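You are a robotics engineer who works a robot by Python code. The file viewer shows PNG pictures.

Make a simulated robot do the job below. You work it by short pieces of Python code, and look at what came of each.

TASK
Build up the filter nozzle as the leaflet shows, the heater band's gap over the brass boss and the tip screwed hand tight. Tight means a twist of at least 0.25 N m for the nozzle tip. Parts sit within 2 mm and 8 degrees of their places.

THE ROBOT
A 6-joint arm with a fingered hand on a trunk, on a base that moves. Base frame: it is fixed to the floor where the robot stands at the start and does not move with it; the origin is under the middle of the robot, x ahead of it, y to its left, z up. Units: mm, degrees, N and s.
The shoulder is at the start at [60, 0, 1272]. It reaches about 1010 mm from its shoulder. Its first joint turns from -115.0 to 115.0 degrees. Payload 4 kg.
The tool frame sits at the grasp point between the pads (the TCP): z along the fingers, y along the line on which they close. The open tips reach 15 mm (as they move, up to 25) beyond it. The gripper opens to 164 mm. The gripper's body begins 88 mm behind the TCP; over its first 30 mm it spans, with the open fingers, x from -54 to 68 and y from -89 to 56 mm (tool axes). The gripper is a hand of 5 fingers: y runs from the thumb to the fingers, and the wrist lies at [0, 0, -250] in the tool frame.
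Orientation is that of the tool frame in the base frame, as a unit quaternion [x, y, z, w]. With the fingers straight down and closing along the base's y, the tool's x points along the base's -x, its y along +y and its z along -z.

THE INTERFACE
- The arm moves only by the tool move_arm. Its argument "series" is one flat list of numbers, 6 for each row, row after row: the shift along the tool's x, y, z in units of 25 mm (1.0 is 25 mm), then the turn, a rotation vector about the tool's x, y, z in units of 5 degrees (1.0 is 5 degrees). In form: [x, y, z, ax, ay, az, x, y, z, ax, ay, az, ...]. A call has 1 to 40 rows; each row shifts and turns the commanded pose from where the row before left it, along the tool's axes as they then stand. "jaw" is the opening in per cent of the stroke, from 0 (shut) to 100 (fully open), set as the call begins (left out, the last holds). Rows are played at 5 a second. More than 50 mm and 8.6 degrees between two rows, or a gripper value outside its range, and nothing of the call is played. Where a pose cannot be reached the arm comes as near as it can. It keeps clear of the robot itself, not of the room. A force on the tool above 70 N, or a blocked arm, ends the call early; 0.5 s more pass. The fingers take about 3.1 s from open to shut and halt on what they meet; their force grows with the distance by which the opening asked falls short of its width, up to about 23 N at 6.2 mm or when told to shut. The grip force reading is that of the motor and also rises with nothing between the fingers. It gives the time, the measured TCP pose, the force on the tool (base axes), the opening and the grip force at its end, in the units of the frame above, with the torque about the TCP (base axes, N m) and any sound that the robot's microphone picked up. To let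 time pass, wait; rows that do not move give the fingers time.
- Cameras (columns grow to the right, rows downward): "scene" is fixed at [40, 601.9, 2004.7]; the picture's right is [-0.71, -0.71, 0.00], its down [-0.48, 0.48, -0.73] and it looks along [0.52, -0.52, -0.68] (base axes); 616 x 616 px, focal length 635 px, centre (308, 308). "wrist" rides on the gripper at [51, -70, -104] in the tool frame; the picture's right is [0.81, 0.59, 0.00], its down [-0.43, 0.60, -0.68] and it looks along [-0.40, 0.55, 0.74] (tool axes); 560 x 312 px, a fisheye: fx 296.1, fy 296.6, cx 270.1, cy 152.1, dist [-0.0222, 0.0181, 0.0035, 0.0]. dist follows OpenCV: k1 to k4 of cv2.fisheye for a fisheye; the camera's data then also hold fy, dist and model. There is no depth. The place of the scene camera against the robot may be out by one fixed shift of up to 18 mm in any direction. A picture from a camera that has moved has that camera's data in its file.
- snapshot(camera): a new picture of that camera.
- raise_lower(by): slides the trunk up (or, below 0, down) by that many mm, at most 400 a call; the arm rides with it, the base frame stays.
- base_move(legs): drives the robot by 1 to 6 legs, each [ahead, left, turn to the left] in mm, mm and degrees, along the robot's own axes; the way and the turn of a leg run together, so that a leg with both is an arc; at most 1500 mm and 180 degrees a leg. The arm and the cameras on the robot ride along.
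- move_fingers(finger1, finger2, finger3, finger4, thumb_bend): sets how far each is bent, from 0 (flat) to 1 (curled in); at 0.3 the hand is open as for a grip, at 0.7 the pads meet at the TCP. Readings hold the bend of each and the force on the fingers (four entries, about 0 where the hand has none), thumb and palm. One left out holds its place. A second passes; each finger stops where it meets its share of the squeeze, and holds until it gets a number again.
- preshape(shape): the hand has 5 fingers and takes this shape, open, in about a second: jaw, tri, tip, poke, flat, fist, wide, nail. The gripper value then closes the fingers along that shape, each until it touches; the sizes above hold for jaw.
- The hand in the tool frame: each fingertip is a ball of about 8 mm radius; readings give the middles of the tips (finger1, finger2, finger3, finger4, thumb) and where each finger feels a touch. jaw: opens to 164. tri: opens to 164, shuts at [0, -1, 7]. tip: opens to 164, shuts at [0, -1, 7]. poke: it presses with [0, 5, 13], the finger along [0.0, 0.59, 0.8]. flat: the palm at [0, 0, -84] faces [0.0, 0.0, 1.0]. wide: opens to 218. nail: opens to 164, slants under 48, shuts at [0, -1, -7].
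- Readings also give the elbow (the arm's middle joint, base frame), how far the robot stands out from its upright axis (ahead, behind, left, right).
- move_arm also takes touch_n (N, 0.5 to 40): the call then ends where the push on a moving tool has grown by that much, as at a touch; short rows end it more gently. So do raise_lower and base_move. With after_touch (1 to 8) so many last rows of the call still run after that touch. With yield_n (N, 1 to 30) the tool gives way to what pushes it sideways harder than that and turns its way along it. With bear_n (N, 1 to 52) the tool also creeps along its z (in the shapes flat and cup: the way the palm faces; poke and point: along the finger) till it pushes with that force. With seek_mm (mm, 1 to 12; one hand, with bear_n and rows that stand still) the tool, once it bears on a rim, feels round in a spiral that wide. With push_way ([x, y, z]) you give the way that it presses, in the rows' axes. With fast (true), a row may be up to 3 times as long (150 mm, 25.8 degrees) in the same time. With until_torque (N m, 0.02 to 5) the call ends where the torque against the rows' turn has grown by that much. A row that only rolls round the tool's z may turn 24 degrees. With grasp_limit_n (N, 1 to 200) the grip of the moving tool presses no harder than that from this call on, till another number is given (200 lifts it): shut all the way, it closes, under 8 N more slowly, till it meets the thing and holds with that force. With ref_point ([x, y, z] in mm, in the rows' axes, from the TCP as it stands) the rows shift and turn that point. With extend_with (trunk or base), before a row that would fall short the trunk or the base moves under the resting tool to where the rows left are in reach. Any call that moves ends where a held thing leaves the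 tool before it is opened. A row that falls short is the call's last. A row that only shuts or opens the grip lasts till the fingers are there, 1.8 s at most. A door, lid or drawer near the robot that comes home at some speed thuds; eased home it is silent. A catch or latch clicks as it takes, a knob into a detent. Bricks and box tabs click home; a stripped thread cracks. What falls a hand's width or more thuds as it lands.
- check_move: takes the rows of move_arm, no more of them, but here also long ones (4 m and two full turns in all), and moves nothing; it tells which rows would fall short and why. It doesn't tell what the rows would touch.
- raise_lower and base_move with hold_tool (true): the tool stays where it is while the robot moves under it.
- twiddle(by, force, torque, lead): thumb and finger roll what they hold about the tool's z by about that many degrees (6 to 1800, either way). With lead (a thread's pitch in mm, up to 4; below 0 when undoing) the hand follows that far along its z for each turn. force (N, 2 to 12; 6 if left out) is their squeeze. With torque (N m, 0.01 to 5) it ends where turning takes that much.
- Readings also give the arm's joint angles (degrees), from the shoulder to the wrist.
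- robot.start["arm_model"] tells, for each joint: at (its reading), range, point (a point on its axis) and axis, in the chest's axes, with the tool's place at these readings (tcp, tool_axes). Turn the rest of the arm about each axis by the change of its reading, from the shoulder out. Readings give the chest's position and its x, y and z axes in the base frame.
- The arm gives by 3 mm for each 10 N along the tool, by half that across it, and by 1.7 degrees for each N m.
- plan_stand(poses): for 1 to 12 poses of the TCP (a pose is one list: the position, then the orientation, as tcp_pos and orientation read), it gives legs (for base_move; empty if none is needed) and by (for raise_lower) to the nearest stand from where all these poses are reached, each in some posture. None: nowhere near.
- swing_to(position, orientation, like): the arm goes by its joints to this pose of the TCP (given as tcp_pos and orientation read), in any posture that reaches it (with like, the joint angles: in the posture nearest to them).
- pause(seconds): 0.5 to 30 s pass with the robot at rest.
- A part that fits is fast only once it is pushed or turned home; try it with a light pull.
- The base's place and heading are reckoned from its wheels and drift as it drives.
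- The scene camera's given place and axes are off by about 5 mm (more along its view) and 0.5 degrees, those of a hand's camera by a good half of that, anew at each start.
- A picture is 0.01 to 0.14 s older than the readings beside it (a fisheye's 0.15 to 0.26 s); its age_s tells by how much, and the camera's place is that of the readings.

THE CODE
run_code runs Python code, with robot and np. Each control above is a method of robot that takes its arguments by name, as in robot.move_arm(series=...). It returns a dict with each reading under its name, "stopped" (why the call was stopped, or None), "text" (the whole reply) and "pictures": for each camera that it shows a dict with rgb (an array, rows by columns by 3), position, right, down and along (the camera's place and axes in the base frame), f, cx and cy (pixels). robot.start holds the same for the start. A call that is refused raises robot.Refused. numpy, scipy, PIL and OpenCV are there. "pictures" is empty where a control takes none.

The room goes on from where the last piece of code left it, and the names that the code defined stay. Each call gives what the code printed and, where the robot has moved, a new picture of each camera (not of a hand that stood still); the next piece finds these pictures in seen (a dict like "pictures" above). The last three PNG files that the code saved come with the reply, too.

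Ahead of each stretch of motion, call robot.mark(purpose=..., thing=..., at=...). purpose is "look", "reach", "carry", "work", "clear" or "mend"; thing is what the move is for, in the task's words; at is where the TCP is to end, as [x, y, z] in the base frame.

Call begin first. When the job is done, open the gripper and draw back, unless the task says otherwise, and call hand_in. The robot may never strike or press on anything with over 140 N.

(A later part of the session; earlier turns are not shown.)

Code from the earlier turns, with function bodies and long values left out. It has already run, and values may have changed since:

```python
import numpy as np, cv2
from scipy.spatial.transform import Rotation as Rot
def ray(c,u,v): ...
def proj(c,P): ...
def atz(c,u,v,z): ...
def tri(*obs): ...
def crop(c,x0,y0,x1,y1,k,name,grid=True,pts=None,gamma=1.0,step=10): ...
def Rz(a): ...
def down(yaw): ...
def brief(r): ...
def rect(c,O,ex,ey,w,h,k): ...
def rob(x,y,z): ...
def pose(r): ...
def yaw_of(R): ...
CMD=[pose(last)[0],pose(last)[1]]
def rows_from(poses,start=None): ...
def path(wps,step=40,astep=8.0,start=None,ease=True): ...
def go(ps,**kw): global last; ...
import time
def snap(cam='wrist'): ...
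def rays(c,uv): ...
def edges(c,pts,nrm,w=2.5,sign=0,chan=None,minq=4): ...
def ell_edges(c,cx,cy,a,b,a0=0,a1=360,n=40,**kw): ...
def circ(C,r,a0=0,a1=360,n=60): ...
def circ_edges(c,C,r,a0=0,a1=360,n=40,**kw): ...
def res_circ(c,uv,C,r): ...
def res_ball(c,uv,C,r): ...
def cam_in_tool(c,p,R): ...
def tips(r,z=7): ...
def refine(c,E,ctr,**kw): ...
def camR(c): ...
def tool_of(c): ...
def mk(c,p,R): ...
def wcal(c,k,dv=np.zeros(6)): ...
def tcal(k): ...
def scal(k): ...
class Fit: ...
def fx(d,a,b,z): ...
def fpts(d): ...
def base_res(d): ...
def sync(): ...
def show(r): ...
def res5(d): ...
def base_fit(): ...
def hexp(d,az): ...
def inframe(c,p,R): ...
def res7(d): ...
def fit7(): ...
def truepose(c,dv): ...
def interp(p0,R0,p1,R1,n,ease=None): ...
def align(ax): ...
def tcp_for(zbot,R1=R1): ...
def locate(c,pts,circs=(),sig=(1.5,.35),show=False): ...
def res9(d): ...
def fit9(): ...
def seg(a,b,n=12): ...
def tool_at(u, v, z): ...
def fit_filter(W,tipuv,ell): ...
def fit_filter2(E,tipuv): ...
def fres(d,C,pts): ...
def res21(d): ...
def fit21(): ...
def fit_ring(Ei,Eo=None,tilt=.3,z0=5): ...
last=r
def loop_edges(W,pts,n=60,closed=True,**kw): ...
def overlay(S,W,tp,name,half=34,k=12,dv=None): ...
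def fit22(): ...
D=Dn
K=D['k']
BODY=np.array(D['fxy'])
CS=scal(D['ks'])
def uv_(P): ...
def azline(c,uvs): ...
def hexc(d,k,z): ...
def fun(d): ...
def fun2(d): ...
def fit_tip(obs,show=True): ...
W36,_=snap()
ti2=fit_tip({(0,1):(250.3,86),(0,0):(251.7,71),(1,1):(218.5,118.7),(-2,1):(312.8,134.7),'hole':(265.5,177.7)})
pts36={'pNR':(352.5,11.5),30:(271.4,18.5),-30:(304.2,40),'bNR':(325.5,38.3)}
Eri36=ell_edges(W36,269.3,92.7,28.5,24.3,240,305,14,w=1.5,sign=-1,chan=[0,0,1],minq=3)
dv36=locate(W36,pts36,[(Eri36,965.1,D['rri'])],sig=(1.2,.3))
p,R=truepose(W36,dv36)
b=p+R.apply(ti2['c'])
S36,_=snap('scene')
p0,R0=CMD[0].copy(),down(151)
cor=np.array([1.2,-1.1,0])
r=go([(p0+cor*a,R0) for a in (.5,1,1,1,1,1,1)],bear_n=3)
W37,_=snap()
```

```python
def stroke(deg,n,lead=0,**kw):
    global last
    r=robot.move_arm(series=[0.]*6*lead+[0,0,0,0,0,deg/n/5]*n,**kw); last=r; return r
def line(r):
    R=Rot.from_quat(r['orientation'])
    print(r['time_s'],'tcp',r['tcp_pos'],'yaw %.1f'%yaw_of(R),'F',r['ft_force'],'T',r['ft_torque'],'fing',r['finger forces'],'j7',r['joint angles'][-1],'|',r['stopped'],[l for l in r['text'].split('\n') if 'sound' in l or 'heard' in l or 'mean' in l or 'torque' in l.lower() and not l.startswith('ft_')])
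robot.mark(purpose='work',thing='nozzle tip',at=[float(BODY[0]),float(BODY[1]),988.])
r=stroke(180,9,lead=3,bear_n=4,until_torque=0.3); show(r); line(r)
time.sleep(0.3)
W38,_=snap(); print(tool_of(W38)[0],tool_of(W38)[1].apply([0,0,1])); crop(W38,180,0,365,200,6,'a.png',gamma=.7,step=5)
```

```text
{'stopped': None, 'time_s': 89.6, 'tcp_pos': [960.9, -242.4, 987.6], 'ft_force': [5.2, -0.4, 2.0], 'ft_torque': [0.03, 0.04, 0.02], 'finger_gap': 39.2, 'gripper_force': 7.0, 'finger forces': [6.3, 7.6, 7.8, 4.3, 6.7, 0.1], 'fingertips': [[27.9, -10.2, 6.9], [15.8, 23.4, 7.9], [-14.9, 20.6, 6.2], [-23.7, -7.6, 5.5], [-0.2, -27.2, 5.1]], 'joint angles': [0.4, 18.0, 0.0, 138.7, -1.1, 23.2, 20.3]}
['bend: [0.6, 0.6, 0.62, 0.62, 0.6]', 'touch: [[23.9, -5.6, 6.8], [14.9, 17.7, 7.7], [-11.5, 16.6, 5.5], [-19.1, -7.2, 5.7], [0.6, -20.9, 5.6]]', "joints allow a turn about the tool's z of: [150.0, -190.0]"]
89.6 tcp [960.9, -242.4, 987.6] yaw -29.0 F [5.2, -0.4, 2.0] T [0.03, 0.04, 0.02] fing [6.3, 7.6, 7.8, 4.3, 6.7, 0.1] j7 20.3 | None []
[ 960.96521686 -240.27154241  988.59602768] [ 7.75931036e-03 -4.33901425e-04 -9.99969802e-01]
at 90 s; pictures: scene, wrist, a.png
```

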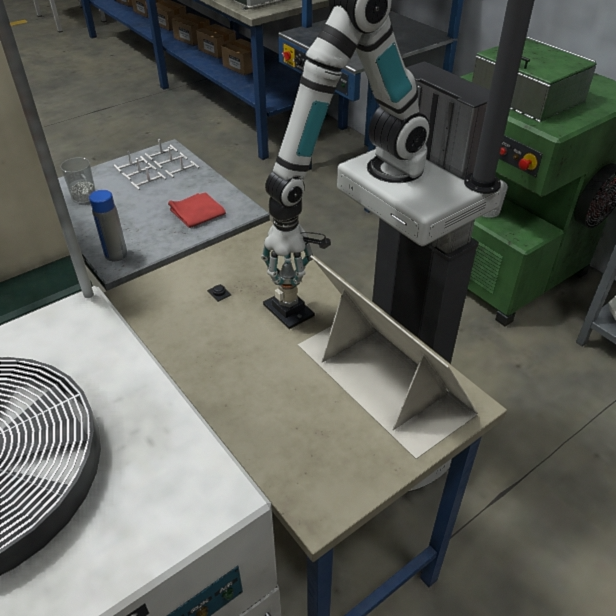

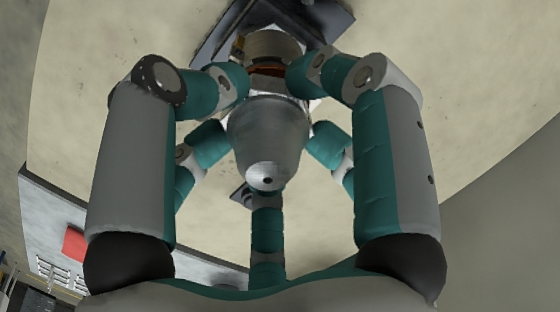

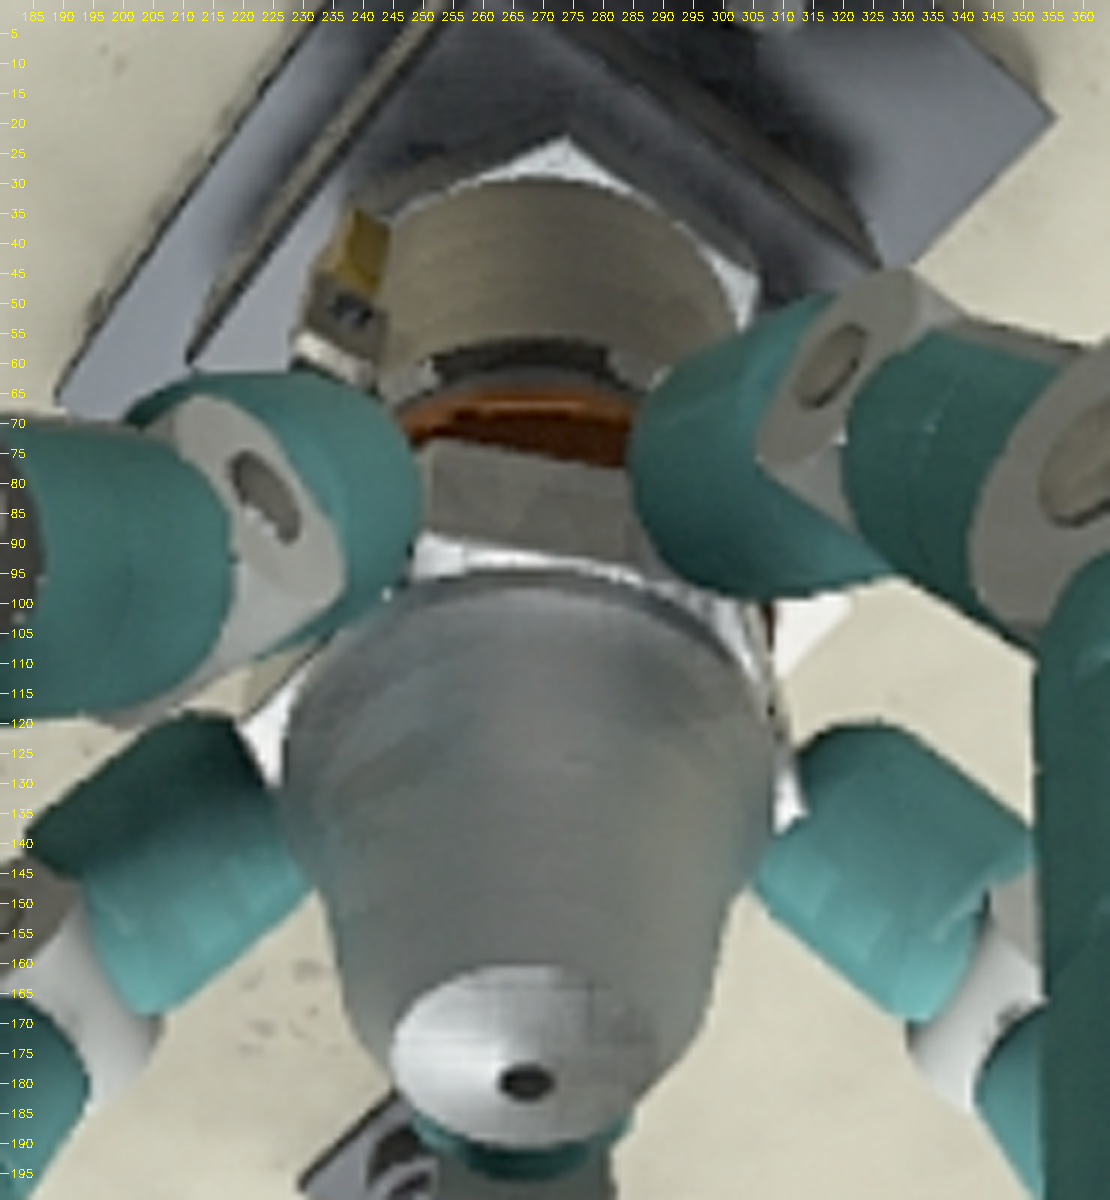

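```python
def back(deg,dz=0.,jaw=34):
    global last
    n=int(np.ceil(deg/23.5))
    ser=[0,0,dz/25,0,0,0] if dz else [0.]*6
    r=robot.move_arm(series=[0.]*6+[0,0,0,0,0,-deg/n/5]*n+([0,0,dz/25,0,0,0] if dz else []),jaw=jaw); last=r; return r
def tipheight(W):
    "height of the tip's orifice from a picture, the hand's place taken from the readings"
    return None
robot.mark(purpose='work',thing='nozzle tip',at=[float(BODY[0]),float(BODY[1]),986.])
r=back(180); line(r); time.sleep(.3); W39,_=snap()
r=stroke(180,9,lead=1,jaw=0,grasp_limit_n=8,bear_n=3,until_torque=0.18); line(r)
time.sleep(0.3)
W40,_=snap(); print(tool_of(W39)[0],tool_of(W40)[0]); crop(W39,180,0,365,200,5,'a.png',gamma=.7,step=5); crop(W40,180,0,365,200,5,'b.png',gamma=.7,step=5)
```

```text
93.7 tcp [959.4, -242.6, 987.8] yaw 151.2 F [0.5, -0.7, 0.1] T [-0.03, 0.01, 0.04] fing [0.0, 0.1, 0.0, 0.0, 0.0, 0.0] j7 -160.5 | None []
98.3 tcp [961.3, -243.4, 985.6] yaw -29.3 F [3.8, -0.1, 2.7] T [0.03, 0.01, 0.05] fing [7.8, 7.0, 7.9, 6.8, 6.6, 0.0] j7 20.2 | None []
[ 960.50450316 -239.66867378  987.33684932] [ 960.74789497 -242.001385    985.66733313]
at 98 s; pictures: scene, wrist, a.png, b.png
```

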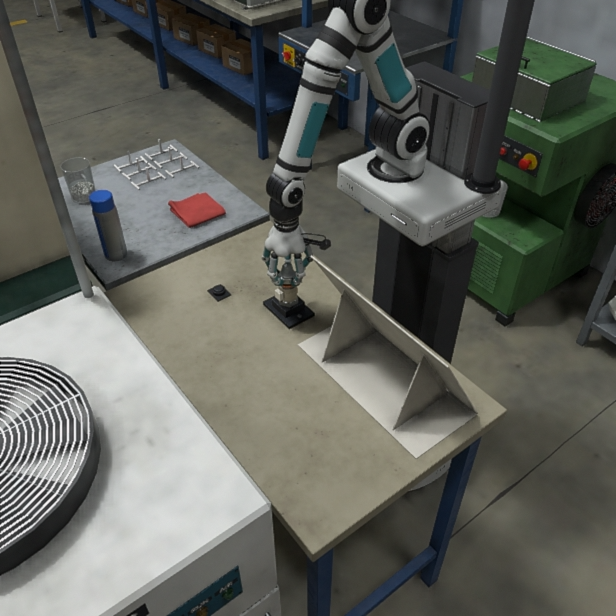

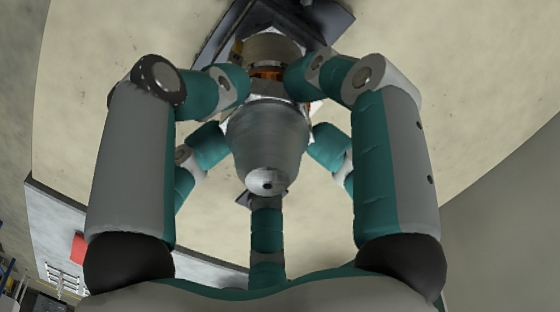

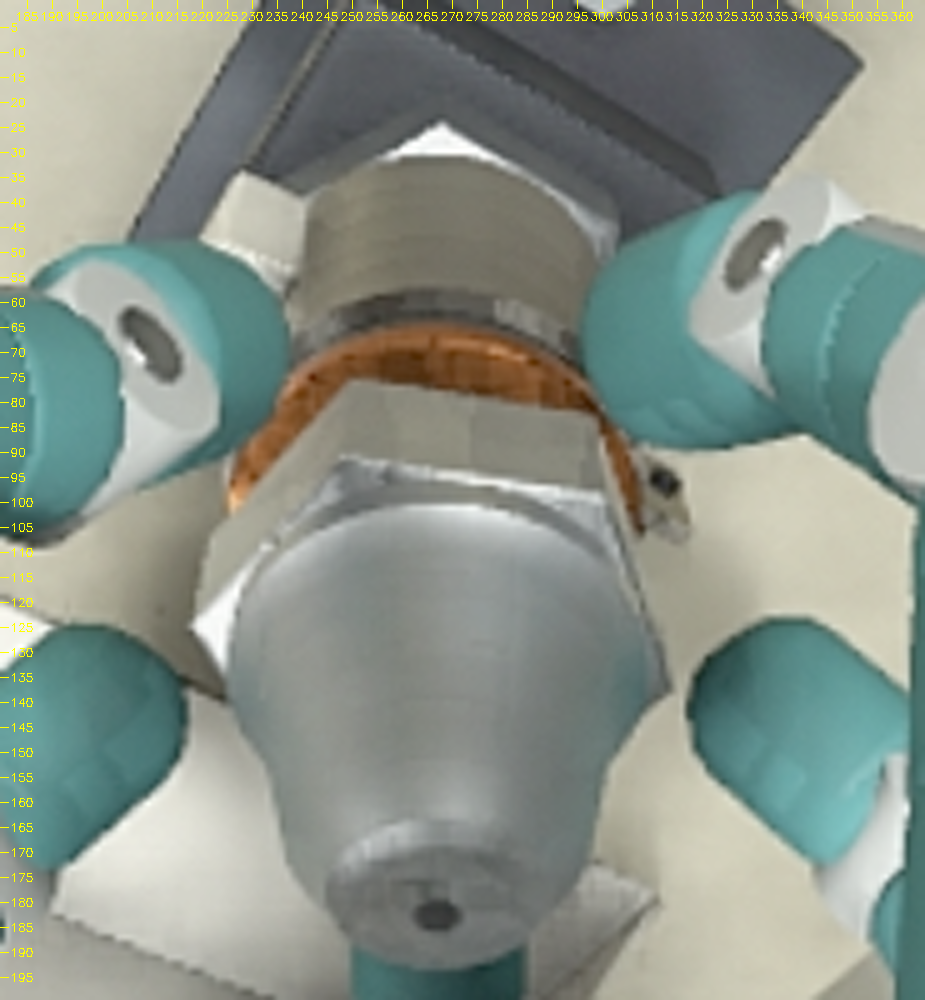

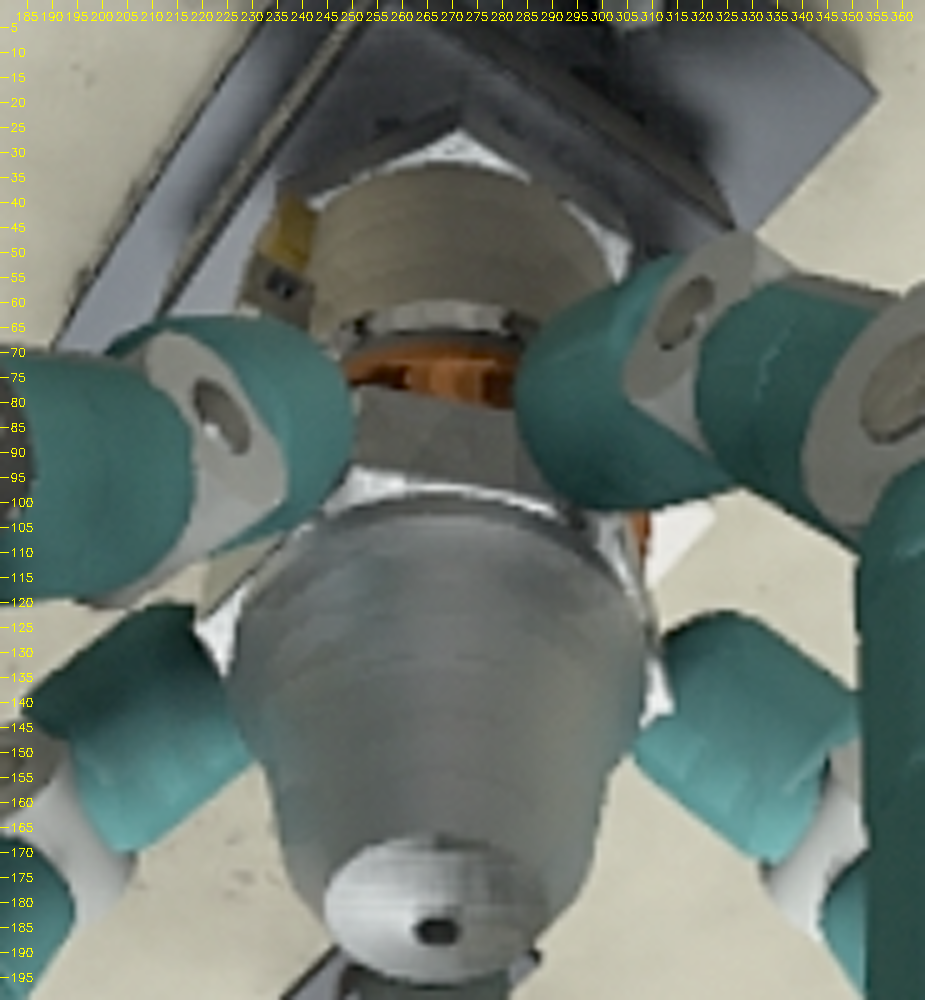

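```python
r=back(180); line(r); time.sleep(.3); W41,_=snap()
print(tool_of(W41)[0]); crop(W39,205,5,365,200,6,'a.png',gamma=.7,step=5); crop(W41,205,5,365,200,6,'b.png',gamma=.7,step=5)
```

```text
101.9 tcp [960.6, -241.8, 985.2] yaw 151.3 F [-0.5, 0.9, -0.7] T [0.04, 0.02, -0.01] fing [0.0, 0.1, 0.1, 0.0, 0.0, 0.1] j7 -160.6 | None []
[ 961.42737994 -240.45505038  984.15835301]
at 102 s; pictures: scene, wrist, a.png, b.png
```

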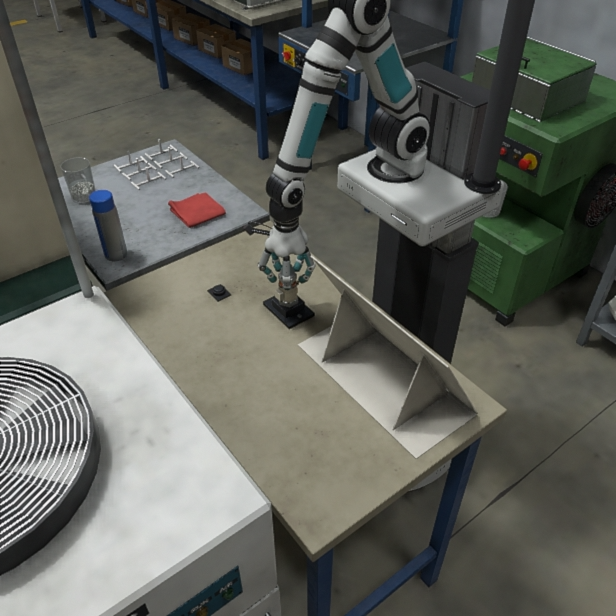

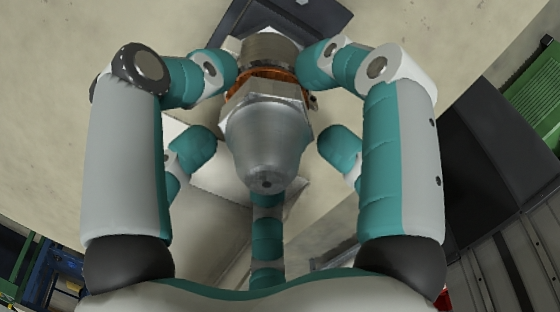

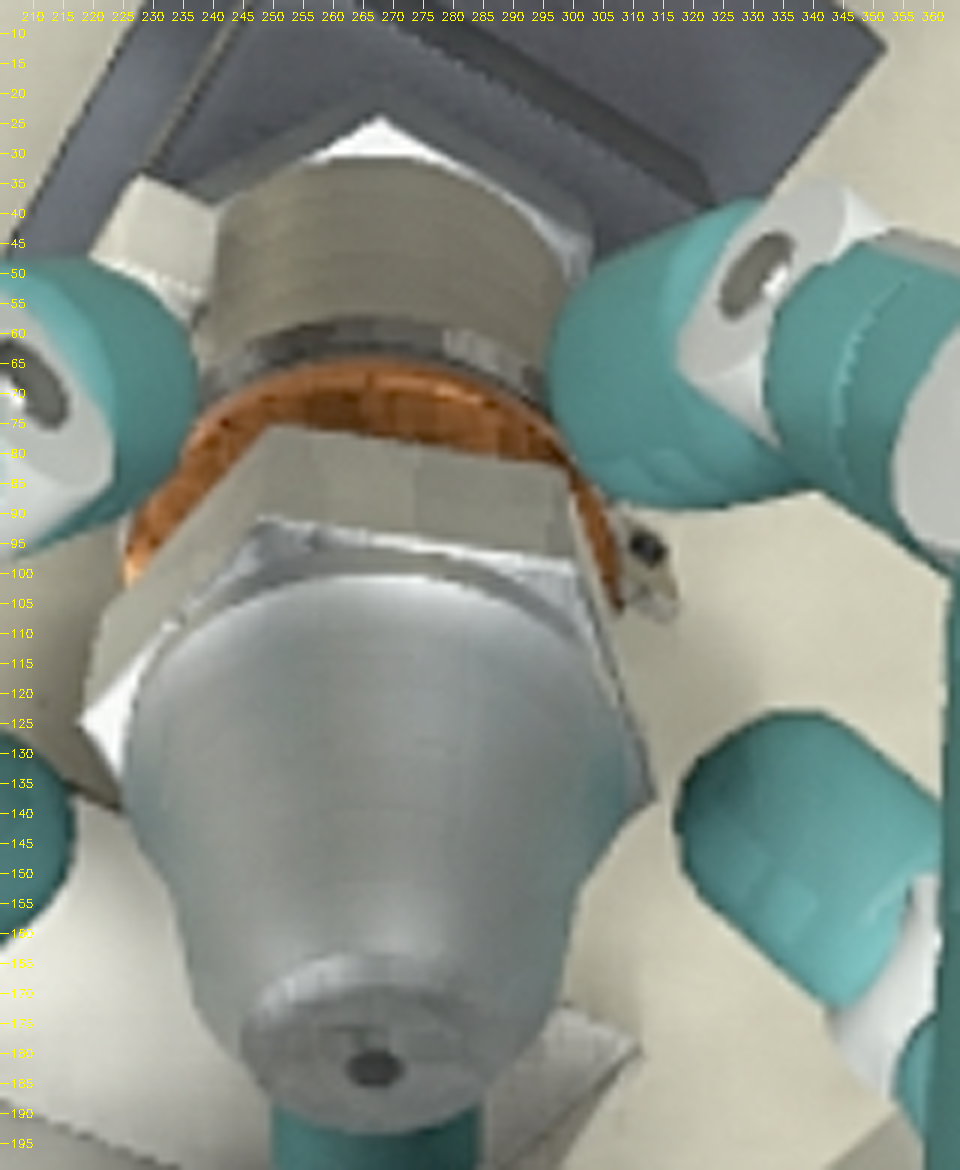

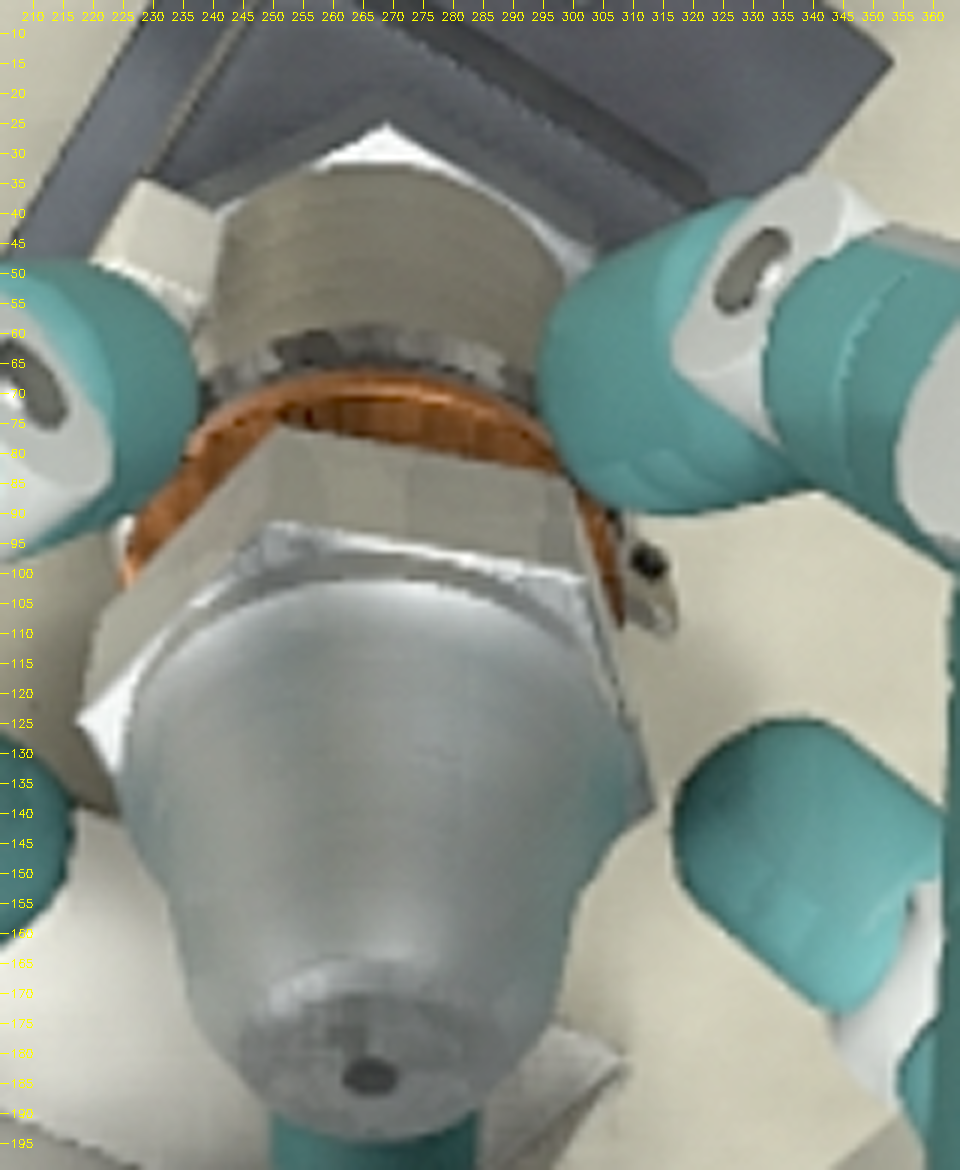

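```python
robot.mark(purpose='work',thing='nozzle tip',at=[float(BODY[0]),float(BODY[1]),980.])
for i in range(2):
    r=stroke(180,9,lead=1,jaw=0,bear_n=3,until_torque=0.18); line(r)
    if r['stopped']: break
    r=back(180); line(r)
    if r['stopped']: break
time.sleep(.3); W42,_=snap(); print(tool_of(W42)[0]); crop(W42,205,5,365,200,6,'a.png',gamma=.7,step=5)
```

```text
106.6 tcp [960.9, -243.3, 983.3] yaw -29.2 F [4.0, -1.1, 1.5] T [0.03, 0.0, 0.05] fing [7.9, 8.3, 9.0, 6.5, 5.8, 0.0] j7 19.6 | None []
110.8 tcp [961.3, -243.2, 983.1] yaw 150.9 F [-0.8, -0.7, 1.4] T [0.01, 0.0, 0.0] fing [0.0, 0.0, 0.0, 0.1, 0.0, 0.1] j7 -160.4 | None []
115.2 tcp [961.1, -241.4, 980.7] yaw -29.1 F [4.0, -0.2, 1.9] T [0.0, 0.02, 0.02] fing [8.1, 7.3, 7.7, 7.5, 6.7, 0.0] j7 19.4 | None []
119.3 tcp [960.7, -241.2, 981.0] yaw 151.1 F [-0.4, -0.5, -0.4] T [-0.02, 0.03, -0.02] fing [0.0, 0.1, 0.0, 0.0, 0.1, 0.0] j7 -160.5 | None []
[ 961.03768608 -240.46977563  981.02050146]
at 119 s; pictures: scene, wrist, a.png
```

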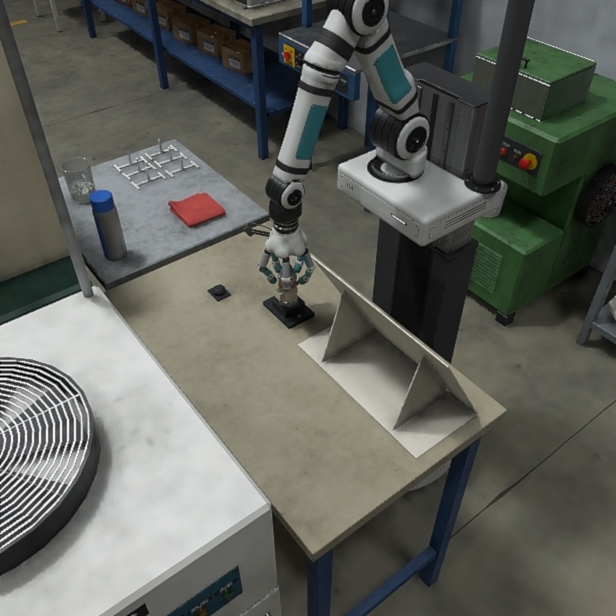

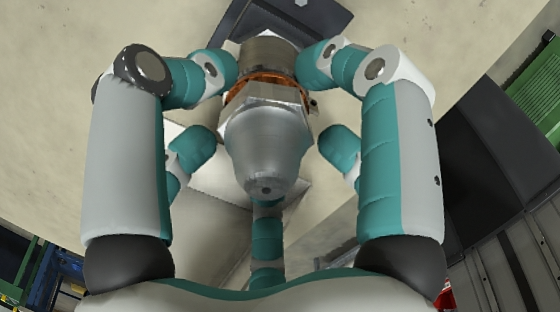

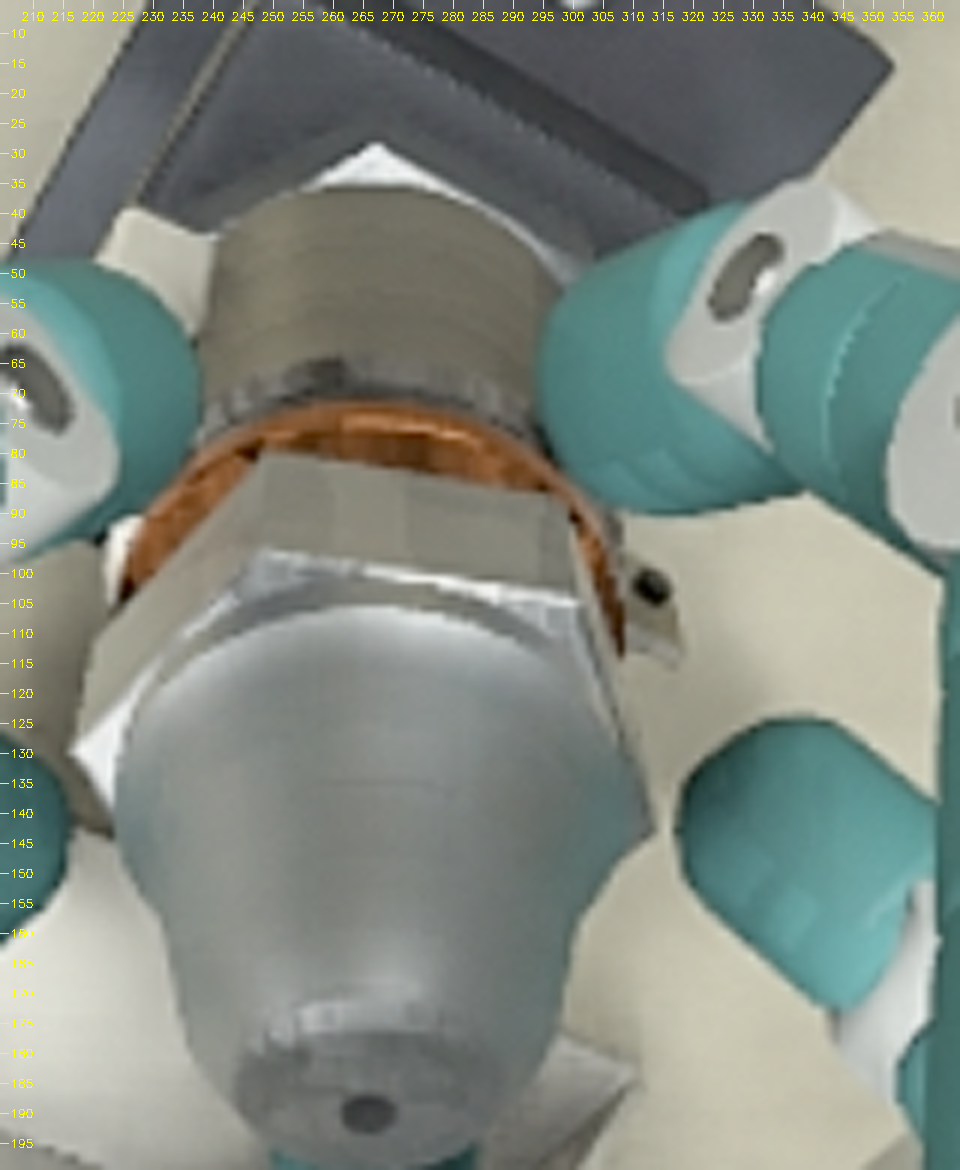

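```python
for i in range(3):
    r=stroke(180,8,lead=1,jaw=0,until_torque=0.18); line(r)
    if r['stopped']: break
    r=back(180); line(r)
    if r['stopped']: break
time.sleep(.3); W43,_=snap(); print(tool_of(W43)[0]); crop(W43,205,5,365,200,6,'a.png',gamma=.7,step=5)
```

```text
122.4 tcp [960.5, -242.9, 979.8] yaw -29.4 F [2.5, 1.6, -0.6] T [0.07, 0.02, 0.04] fing [8.5, 9.0, 8.7, 6.6, 6.8, 0.0] j7 20.5 | None []
125.7 tcp [959.1, -241.4, 980.2] yaw 151.3 F [0.1, 0.1, -0.2] T [0.01, -0.02, 0.01] fing [0.0, 0.0, 0.0, 0.0, 0.0, 0.0] j7 -160.1 | None []
128.7 tcp [960.2, -243.4, 979.1] yaw -29.2 F [3.4, -1.5, 0.3] T [0.02, 0.04, 0.05] fing [8.4, 7.7, 6.3, 7.4, 7.3, 0.0] j7 19.2 | None []
131.9 tcp [959.0, -243.3, 981.2] yaw 151.4 F [-0.1, -0.4, 0.0] T [-0.04, 0.01, 0.02] fing [0.0, 0.0, 0.0, 0.0, 0.1, 0.0] j7 -160.5 | None []
134.8 tcp [961.7, -242.4, 977.6] yaw -29.2 F [1.8, 1.5, -0.5] T [0.01, 0.03, 0.03] fing [8.1, 8.6, 7.3, 5.3, 7.5, 0.1] j7 20.4 | None []
138.1 tcp [959.9, -242.5, 981.2] yaw 151.2 F [-0.7, -0.5, 0.6] T [0.01, 0.01, -0.03] fing [0.1, 0.0, 0.1, 0.0, 0.0, 0.0] j7 -159.8 | None []
[ 960.38773664 -240.61550682  981.14493599]
at 138 s; pictures: scene, wrist, a.png
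```

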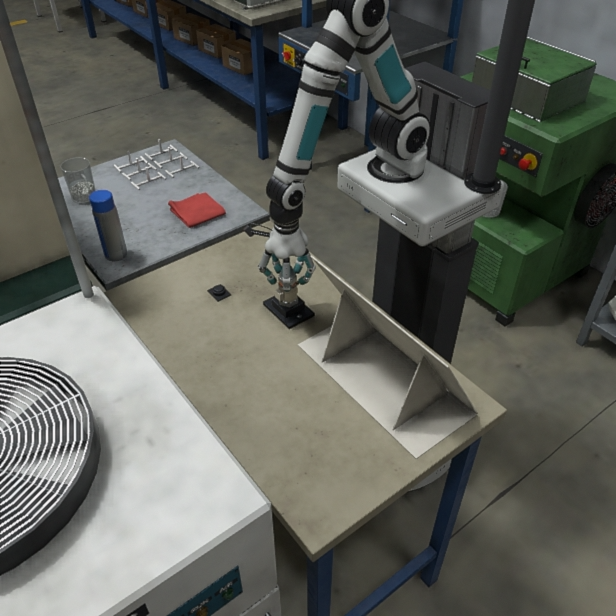

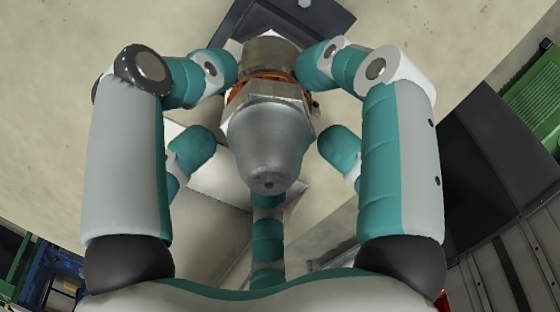

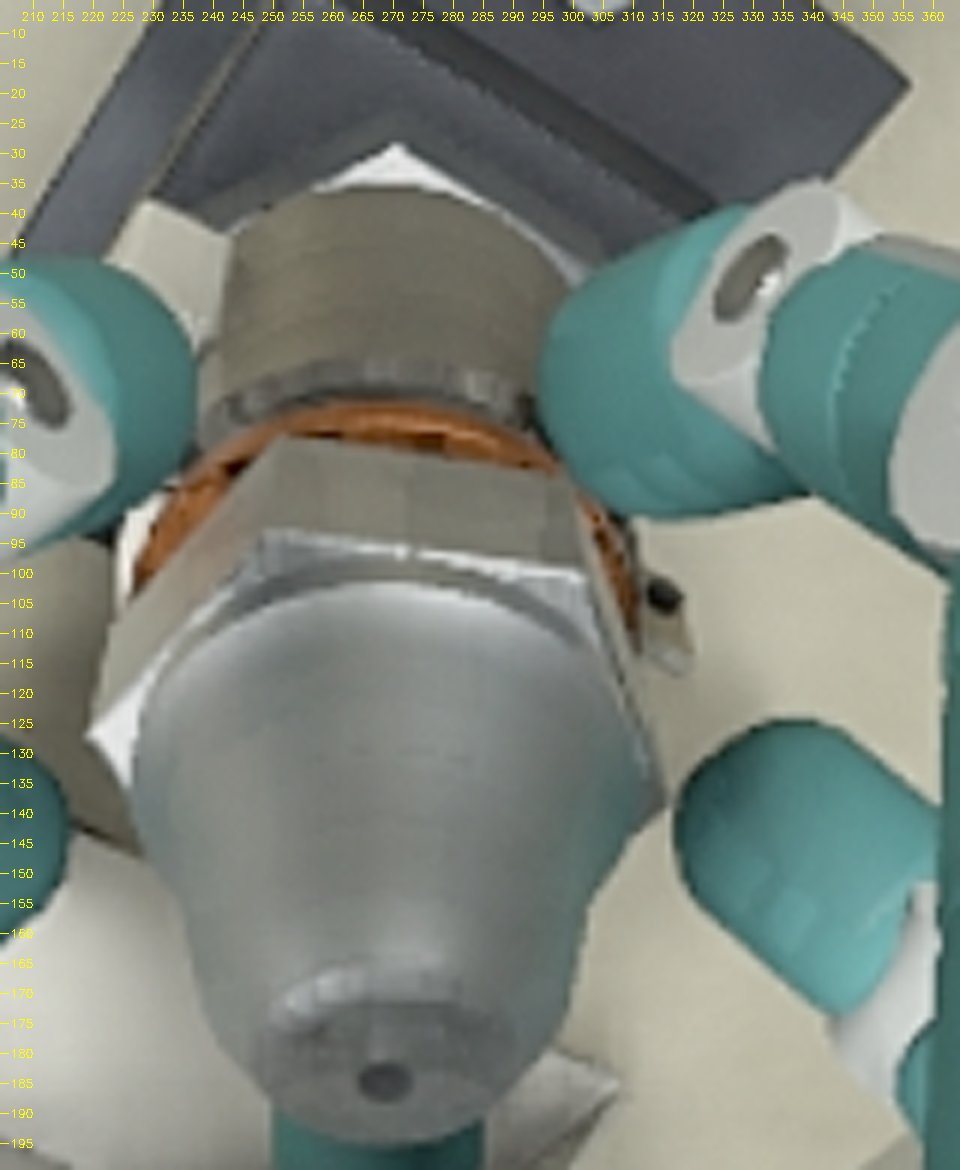

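```python
r=stroke(180,12,lead=1,jaw=0,grasp_limit_n=11,until_torque=0.2); line(r)
time.sleep(.3); W44,_=snap(); crop(W44,205,5,365,200,6,'a.png',gamma=.7,step=5)
```

```text
141.8 tcp [961.2, -242.1, 977.8] yaw -29.3 F [7.0, 1.4, 0.4] T [0.02, -0.03, 0.01] fing [8.8, 8.7, 9.8, 9.1, 10.4, 0.0] j7 19.9 | None []
at 142 s; pictures: scene, wrist, a.png
```

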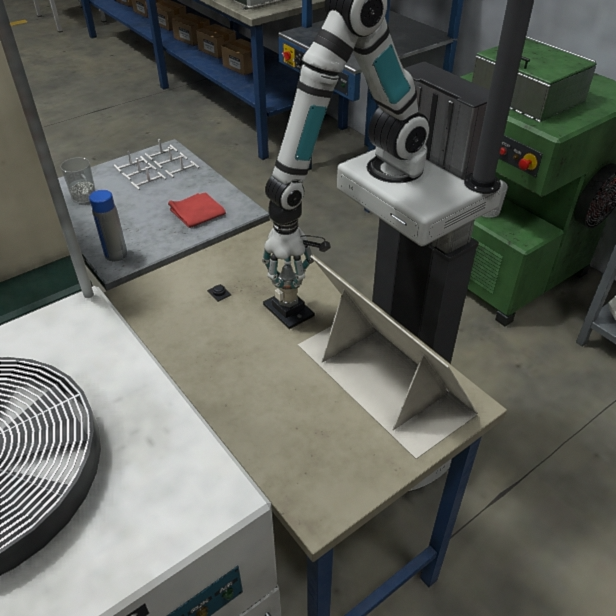

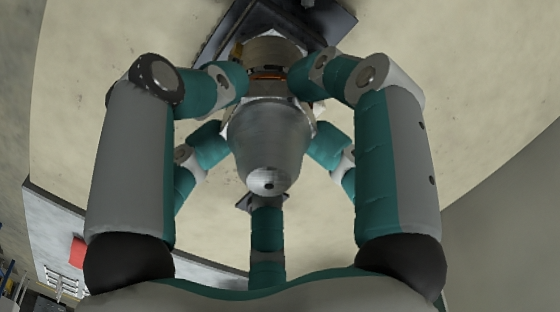

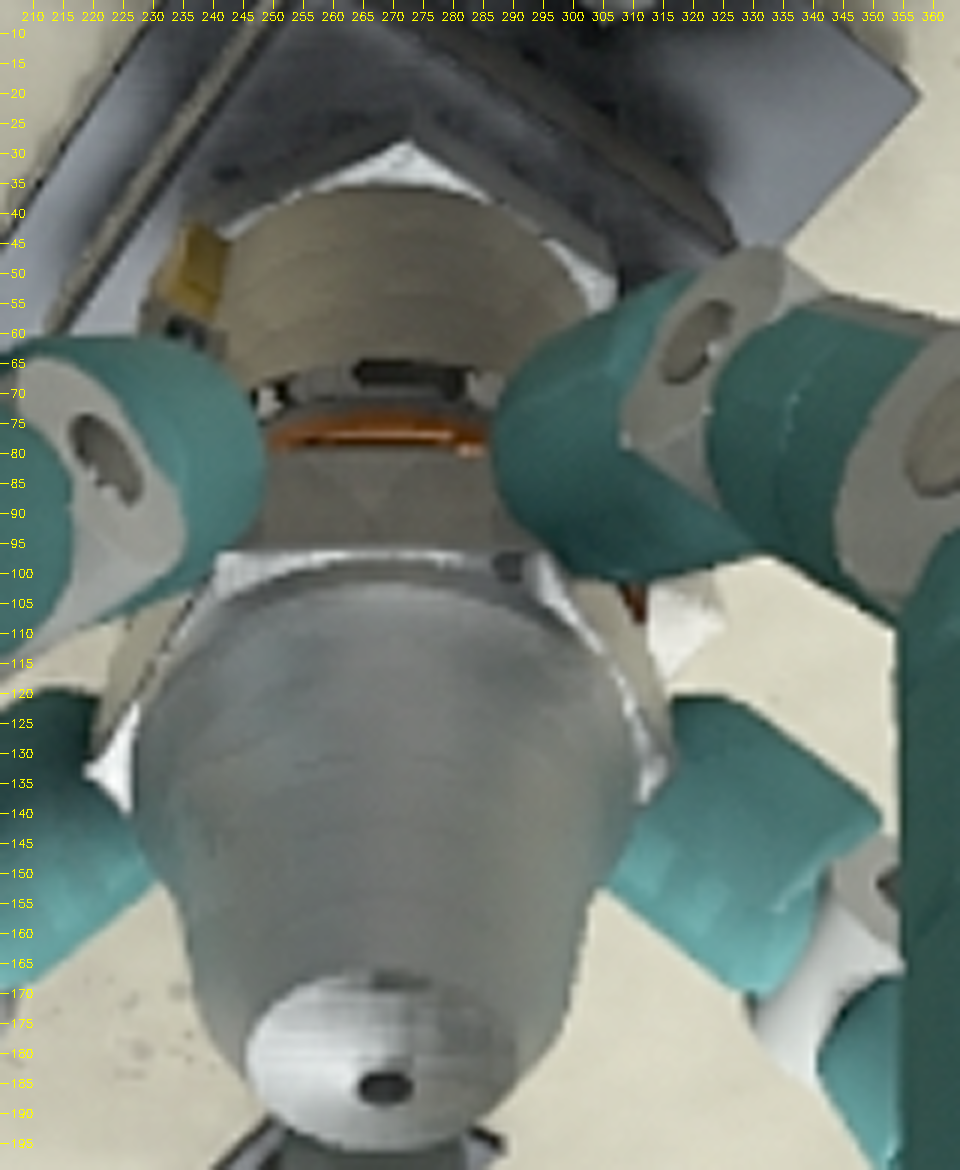

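```python
r=back(180); line(r); time.sleep(.3); W45,_=snap()
r=stroke(180,12,lead=2,jaw=0,until_torque=0.2); line(r)
time.sleep(.3); W46,_=snap(); crop(W45,205,5,365,200,5,'a.png',gamma=.7,step=5); crop(W46,205,5,365,200,5,'b.png',gamma=.7,step=5)
```

```text
145.7 tcp [958.9, -242.5, 979.3] yaw 151.0 F [-0.1, -0.7, -0.3] T [0.04, -0.01, 0.01] fing [0.1, 0.1, 0.1, 0.1, 0.0, 0.0] j7 -161.1 | None []
148.3 tcp [957.2, -243.8, 978.8] yaw 91.6 F [-3.8, -2.2, 0.8] T [0.04, 0.0, 0.27] fing [6.2, 7.8, 9.1, 15.0, 11.0, 0.0] j7 -100.3 | stopped in row 7: the torque grew by the amount asked; the commanded pose is now the measured one ['stopped in row 7: the torque grew by the amount asked; the commanded pose is now the measured one']
at 148 s; pictures: scene, wrist, a.png, b.png
```

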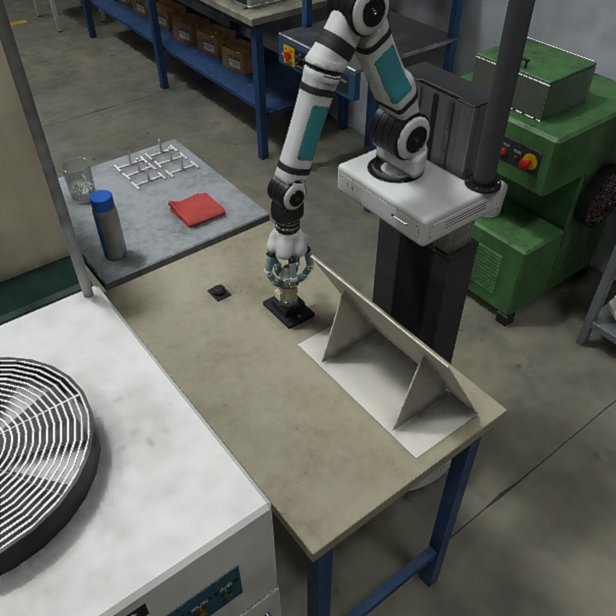

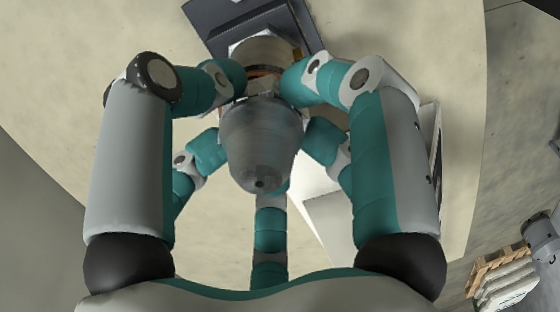

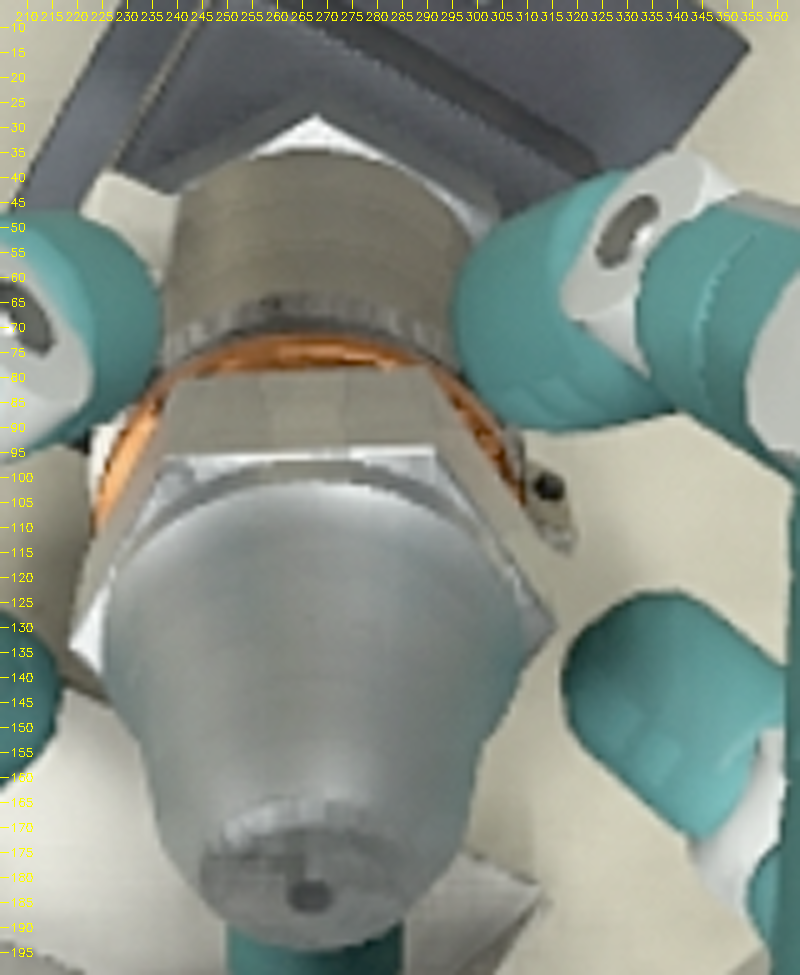

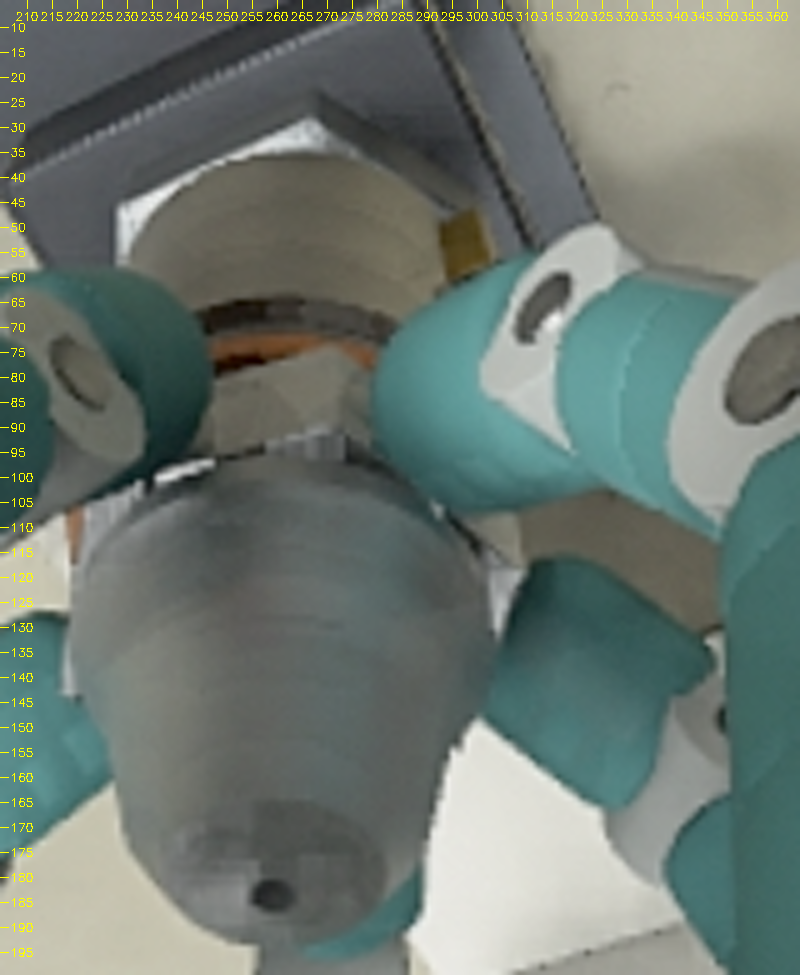

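```python
R0=Rot.from_quat(last['orientation']); sh=R0.inv().apply([2.0,1.0,0])
ser=[sh[0]/50,sh[1]/50,0,0,0,0]*2+[0,0,0,0,0,2.5/5]*14
r=robot.move_arm(series=[float(x) for x in ser],jaw=0,grasp_limit_n=18,until_torque=0.17); last=r; line(r); print(r['text'])
time.sleep(.3); W47,_=snap(); crop(W47,205,5,365,200,5,'b.png',gamma=.7,step=5)
```

```text
149.7 tcp [957.0, -244.2, 978.7] yaw 89.4 F [-6.5, -0.2, -0.1] T [0.12, 0.05, 0.44] fing [10.6, 11.2, 16.1, 24.8, 18.6, 0.0] j7 -99.0 | stopped in row 5: the torque grew by the amount asked; the commanded pose is now the measured one ['stopped in row 5: the torque grew by the amount asked; the commanded pose is now the measured one']
time_s: 149.7
tcp_pos: [957.0, -244.2, 978.7]
orientation: [-0.703, 0.711, 0.0, 0.001]
ft_force: [-6.5, -0.2, -0.1]
ft_torque: [0.12, 0.05, 0.44]
finger_gap: 42.1
gripper_force: 17.9
shape: jaw
bend: [0.63, 0.64, 0.63, 0.6, 0.59]
finger forces: [10.6, 11.2, 16.1, 24.8, 18.6, 0.0]
fingertips: [[23.4, -7.0, 5.6], [11.6, 19.1, 5.0], [-14.4, 19.5, 5.0], [-27.5, -6.5, 6.2], [0.1, -29.4, 5.5]]
touch: [[18.1, -5.3, 4.2], [8.1, 15.6, 4.9], [-12.2, 15.1, 5.3], [-23.5, -7.6, 6.4], [-2.6, -25.1, 6.0]]
joint angles: [0.3, 19.6, 0.0, 138.9, -0.1, 21.4, -99.0]
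elbow: [924.9, -429.2, 1590.6]
joints allow a turn about the tool's z of: [270.0, -70.0]
trunk travel left (down, up): [-800.0, 190.0]
robot x, y, heading: [890.3, -640.3, 80.6]
stands out: [472.0, 332.0, 308.0, 314.0]
chest position: [890.6, -638.6, 1271.5]
chest axes: [[0.1624, 0.9867, -0.0008], [-0.9867, 0.1624, -0.0014], [-0.0012, 0.001, 1.0]]
stopped in row 5: the torque grew by the amount asked; the commanded pose is now the measured one
at 150 s; pictures: scene, wrist, b.png
```

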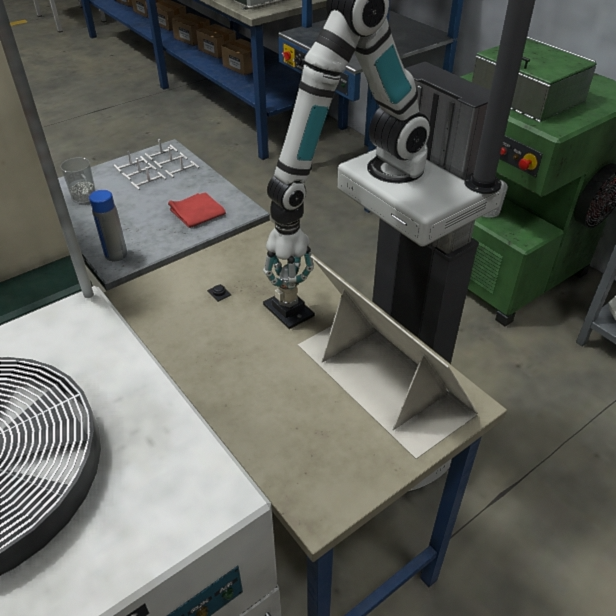

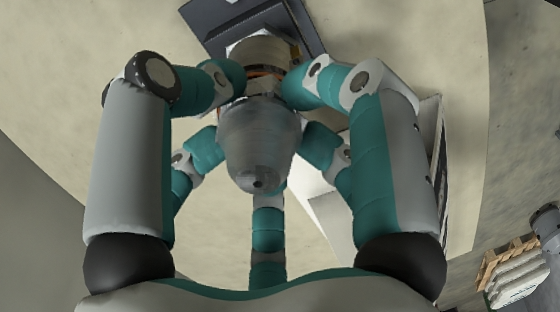

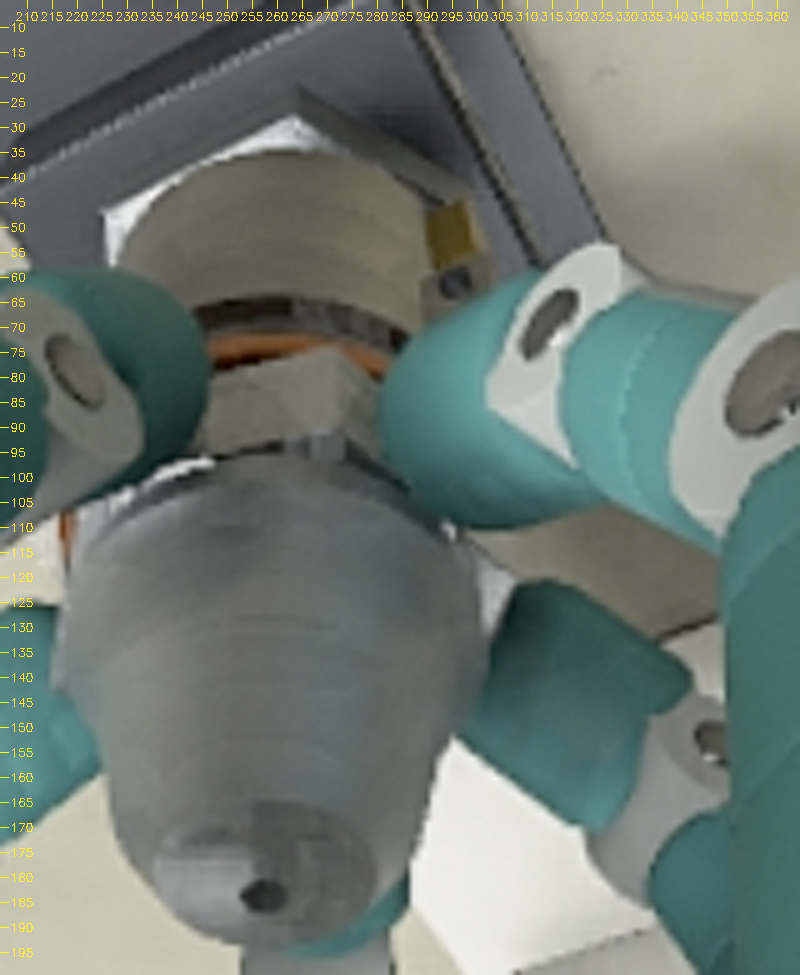

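```python
CMD[0]=np.array([958.,-242.5,978.7]); CMD[1]=Rot.from_quat(last['orientation']); y1=yaw_of(CMD[1]); p0,R0=CMD[0].copy(),CMD[1]
robot.mark(purpose='clear',thing='nozzle tip',at=[1050.,-300.,1090.])
r=go([(p0,R0),(p0+[1,1,4],R0),(p0+[2,2,18],R0),(p0+[2,2,40],R0),(p0+[3,2,62],R0)],jaw=50); line(r)
time.sleep(.3); W48,_=snap()
r=go(path([[1000,-262,1075,y1],[1050,-300,1090,y1]]),jaw=100,grasp_limit_n=200); line(r)
time.sleep(.5); W49,_=snap(); S49,_=snap('scene')
crop(W48,200,0,340,140,7,'a.png',gamma=.7,step=5)
u=proj(wcal(W49,K),np.r_[BODY,950]); x0,y0_=int(u[0])-55,max(0,int(u[1])-60); crop(W49,x0,y0_,x0+110,y0_+120,9,'b.png',gamma=.7,step=5)
crop(S49,258,255,320,332,14,'c.png',gamma=.7,step=5)
```

```text
153.4 tcp [961.3, -240.8, 1042.2] yaw 88.9 F [0.8, -0.6, -0.2] T [-0.01, -0.02, 0.03] fing [0.1, 0.0, 0.1, 0.1, 0.0, 0.0] j7 -98.8 | None []
154.9 tcp [1049.3, -303.0, 1090.9] yaw 88.8 F [0.5, 0.4, -0.2] T [0.0, 0.0, -0.02] fing [0.0, 0.0, 0.1, 0.1, 0.1, 0.1] j7 -117.2 | None []
at 155 s; pictures: scene, wrist, a.png, b.png, c.png
```

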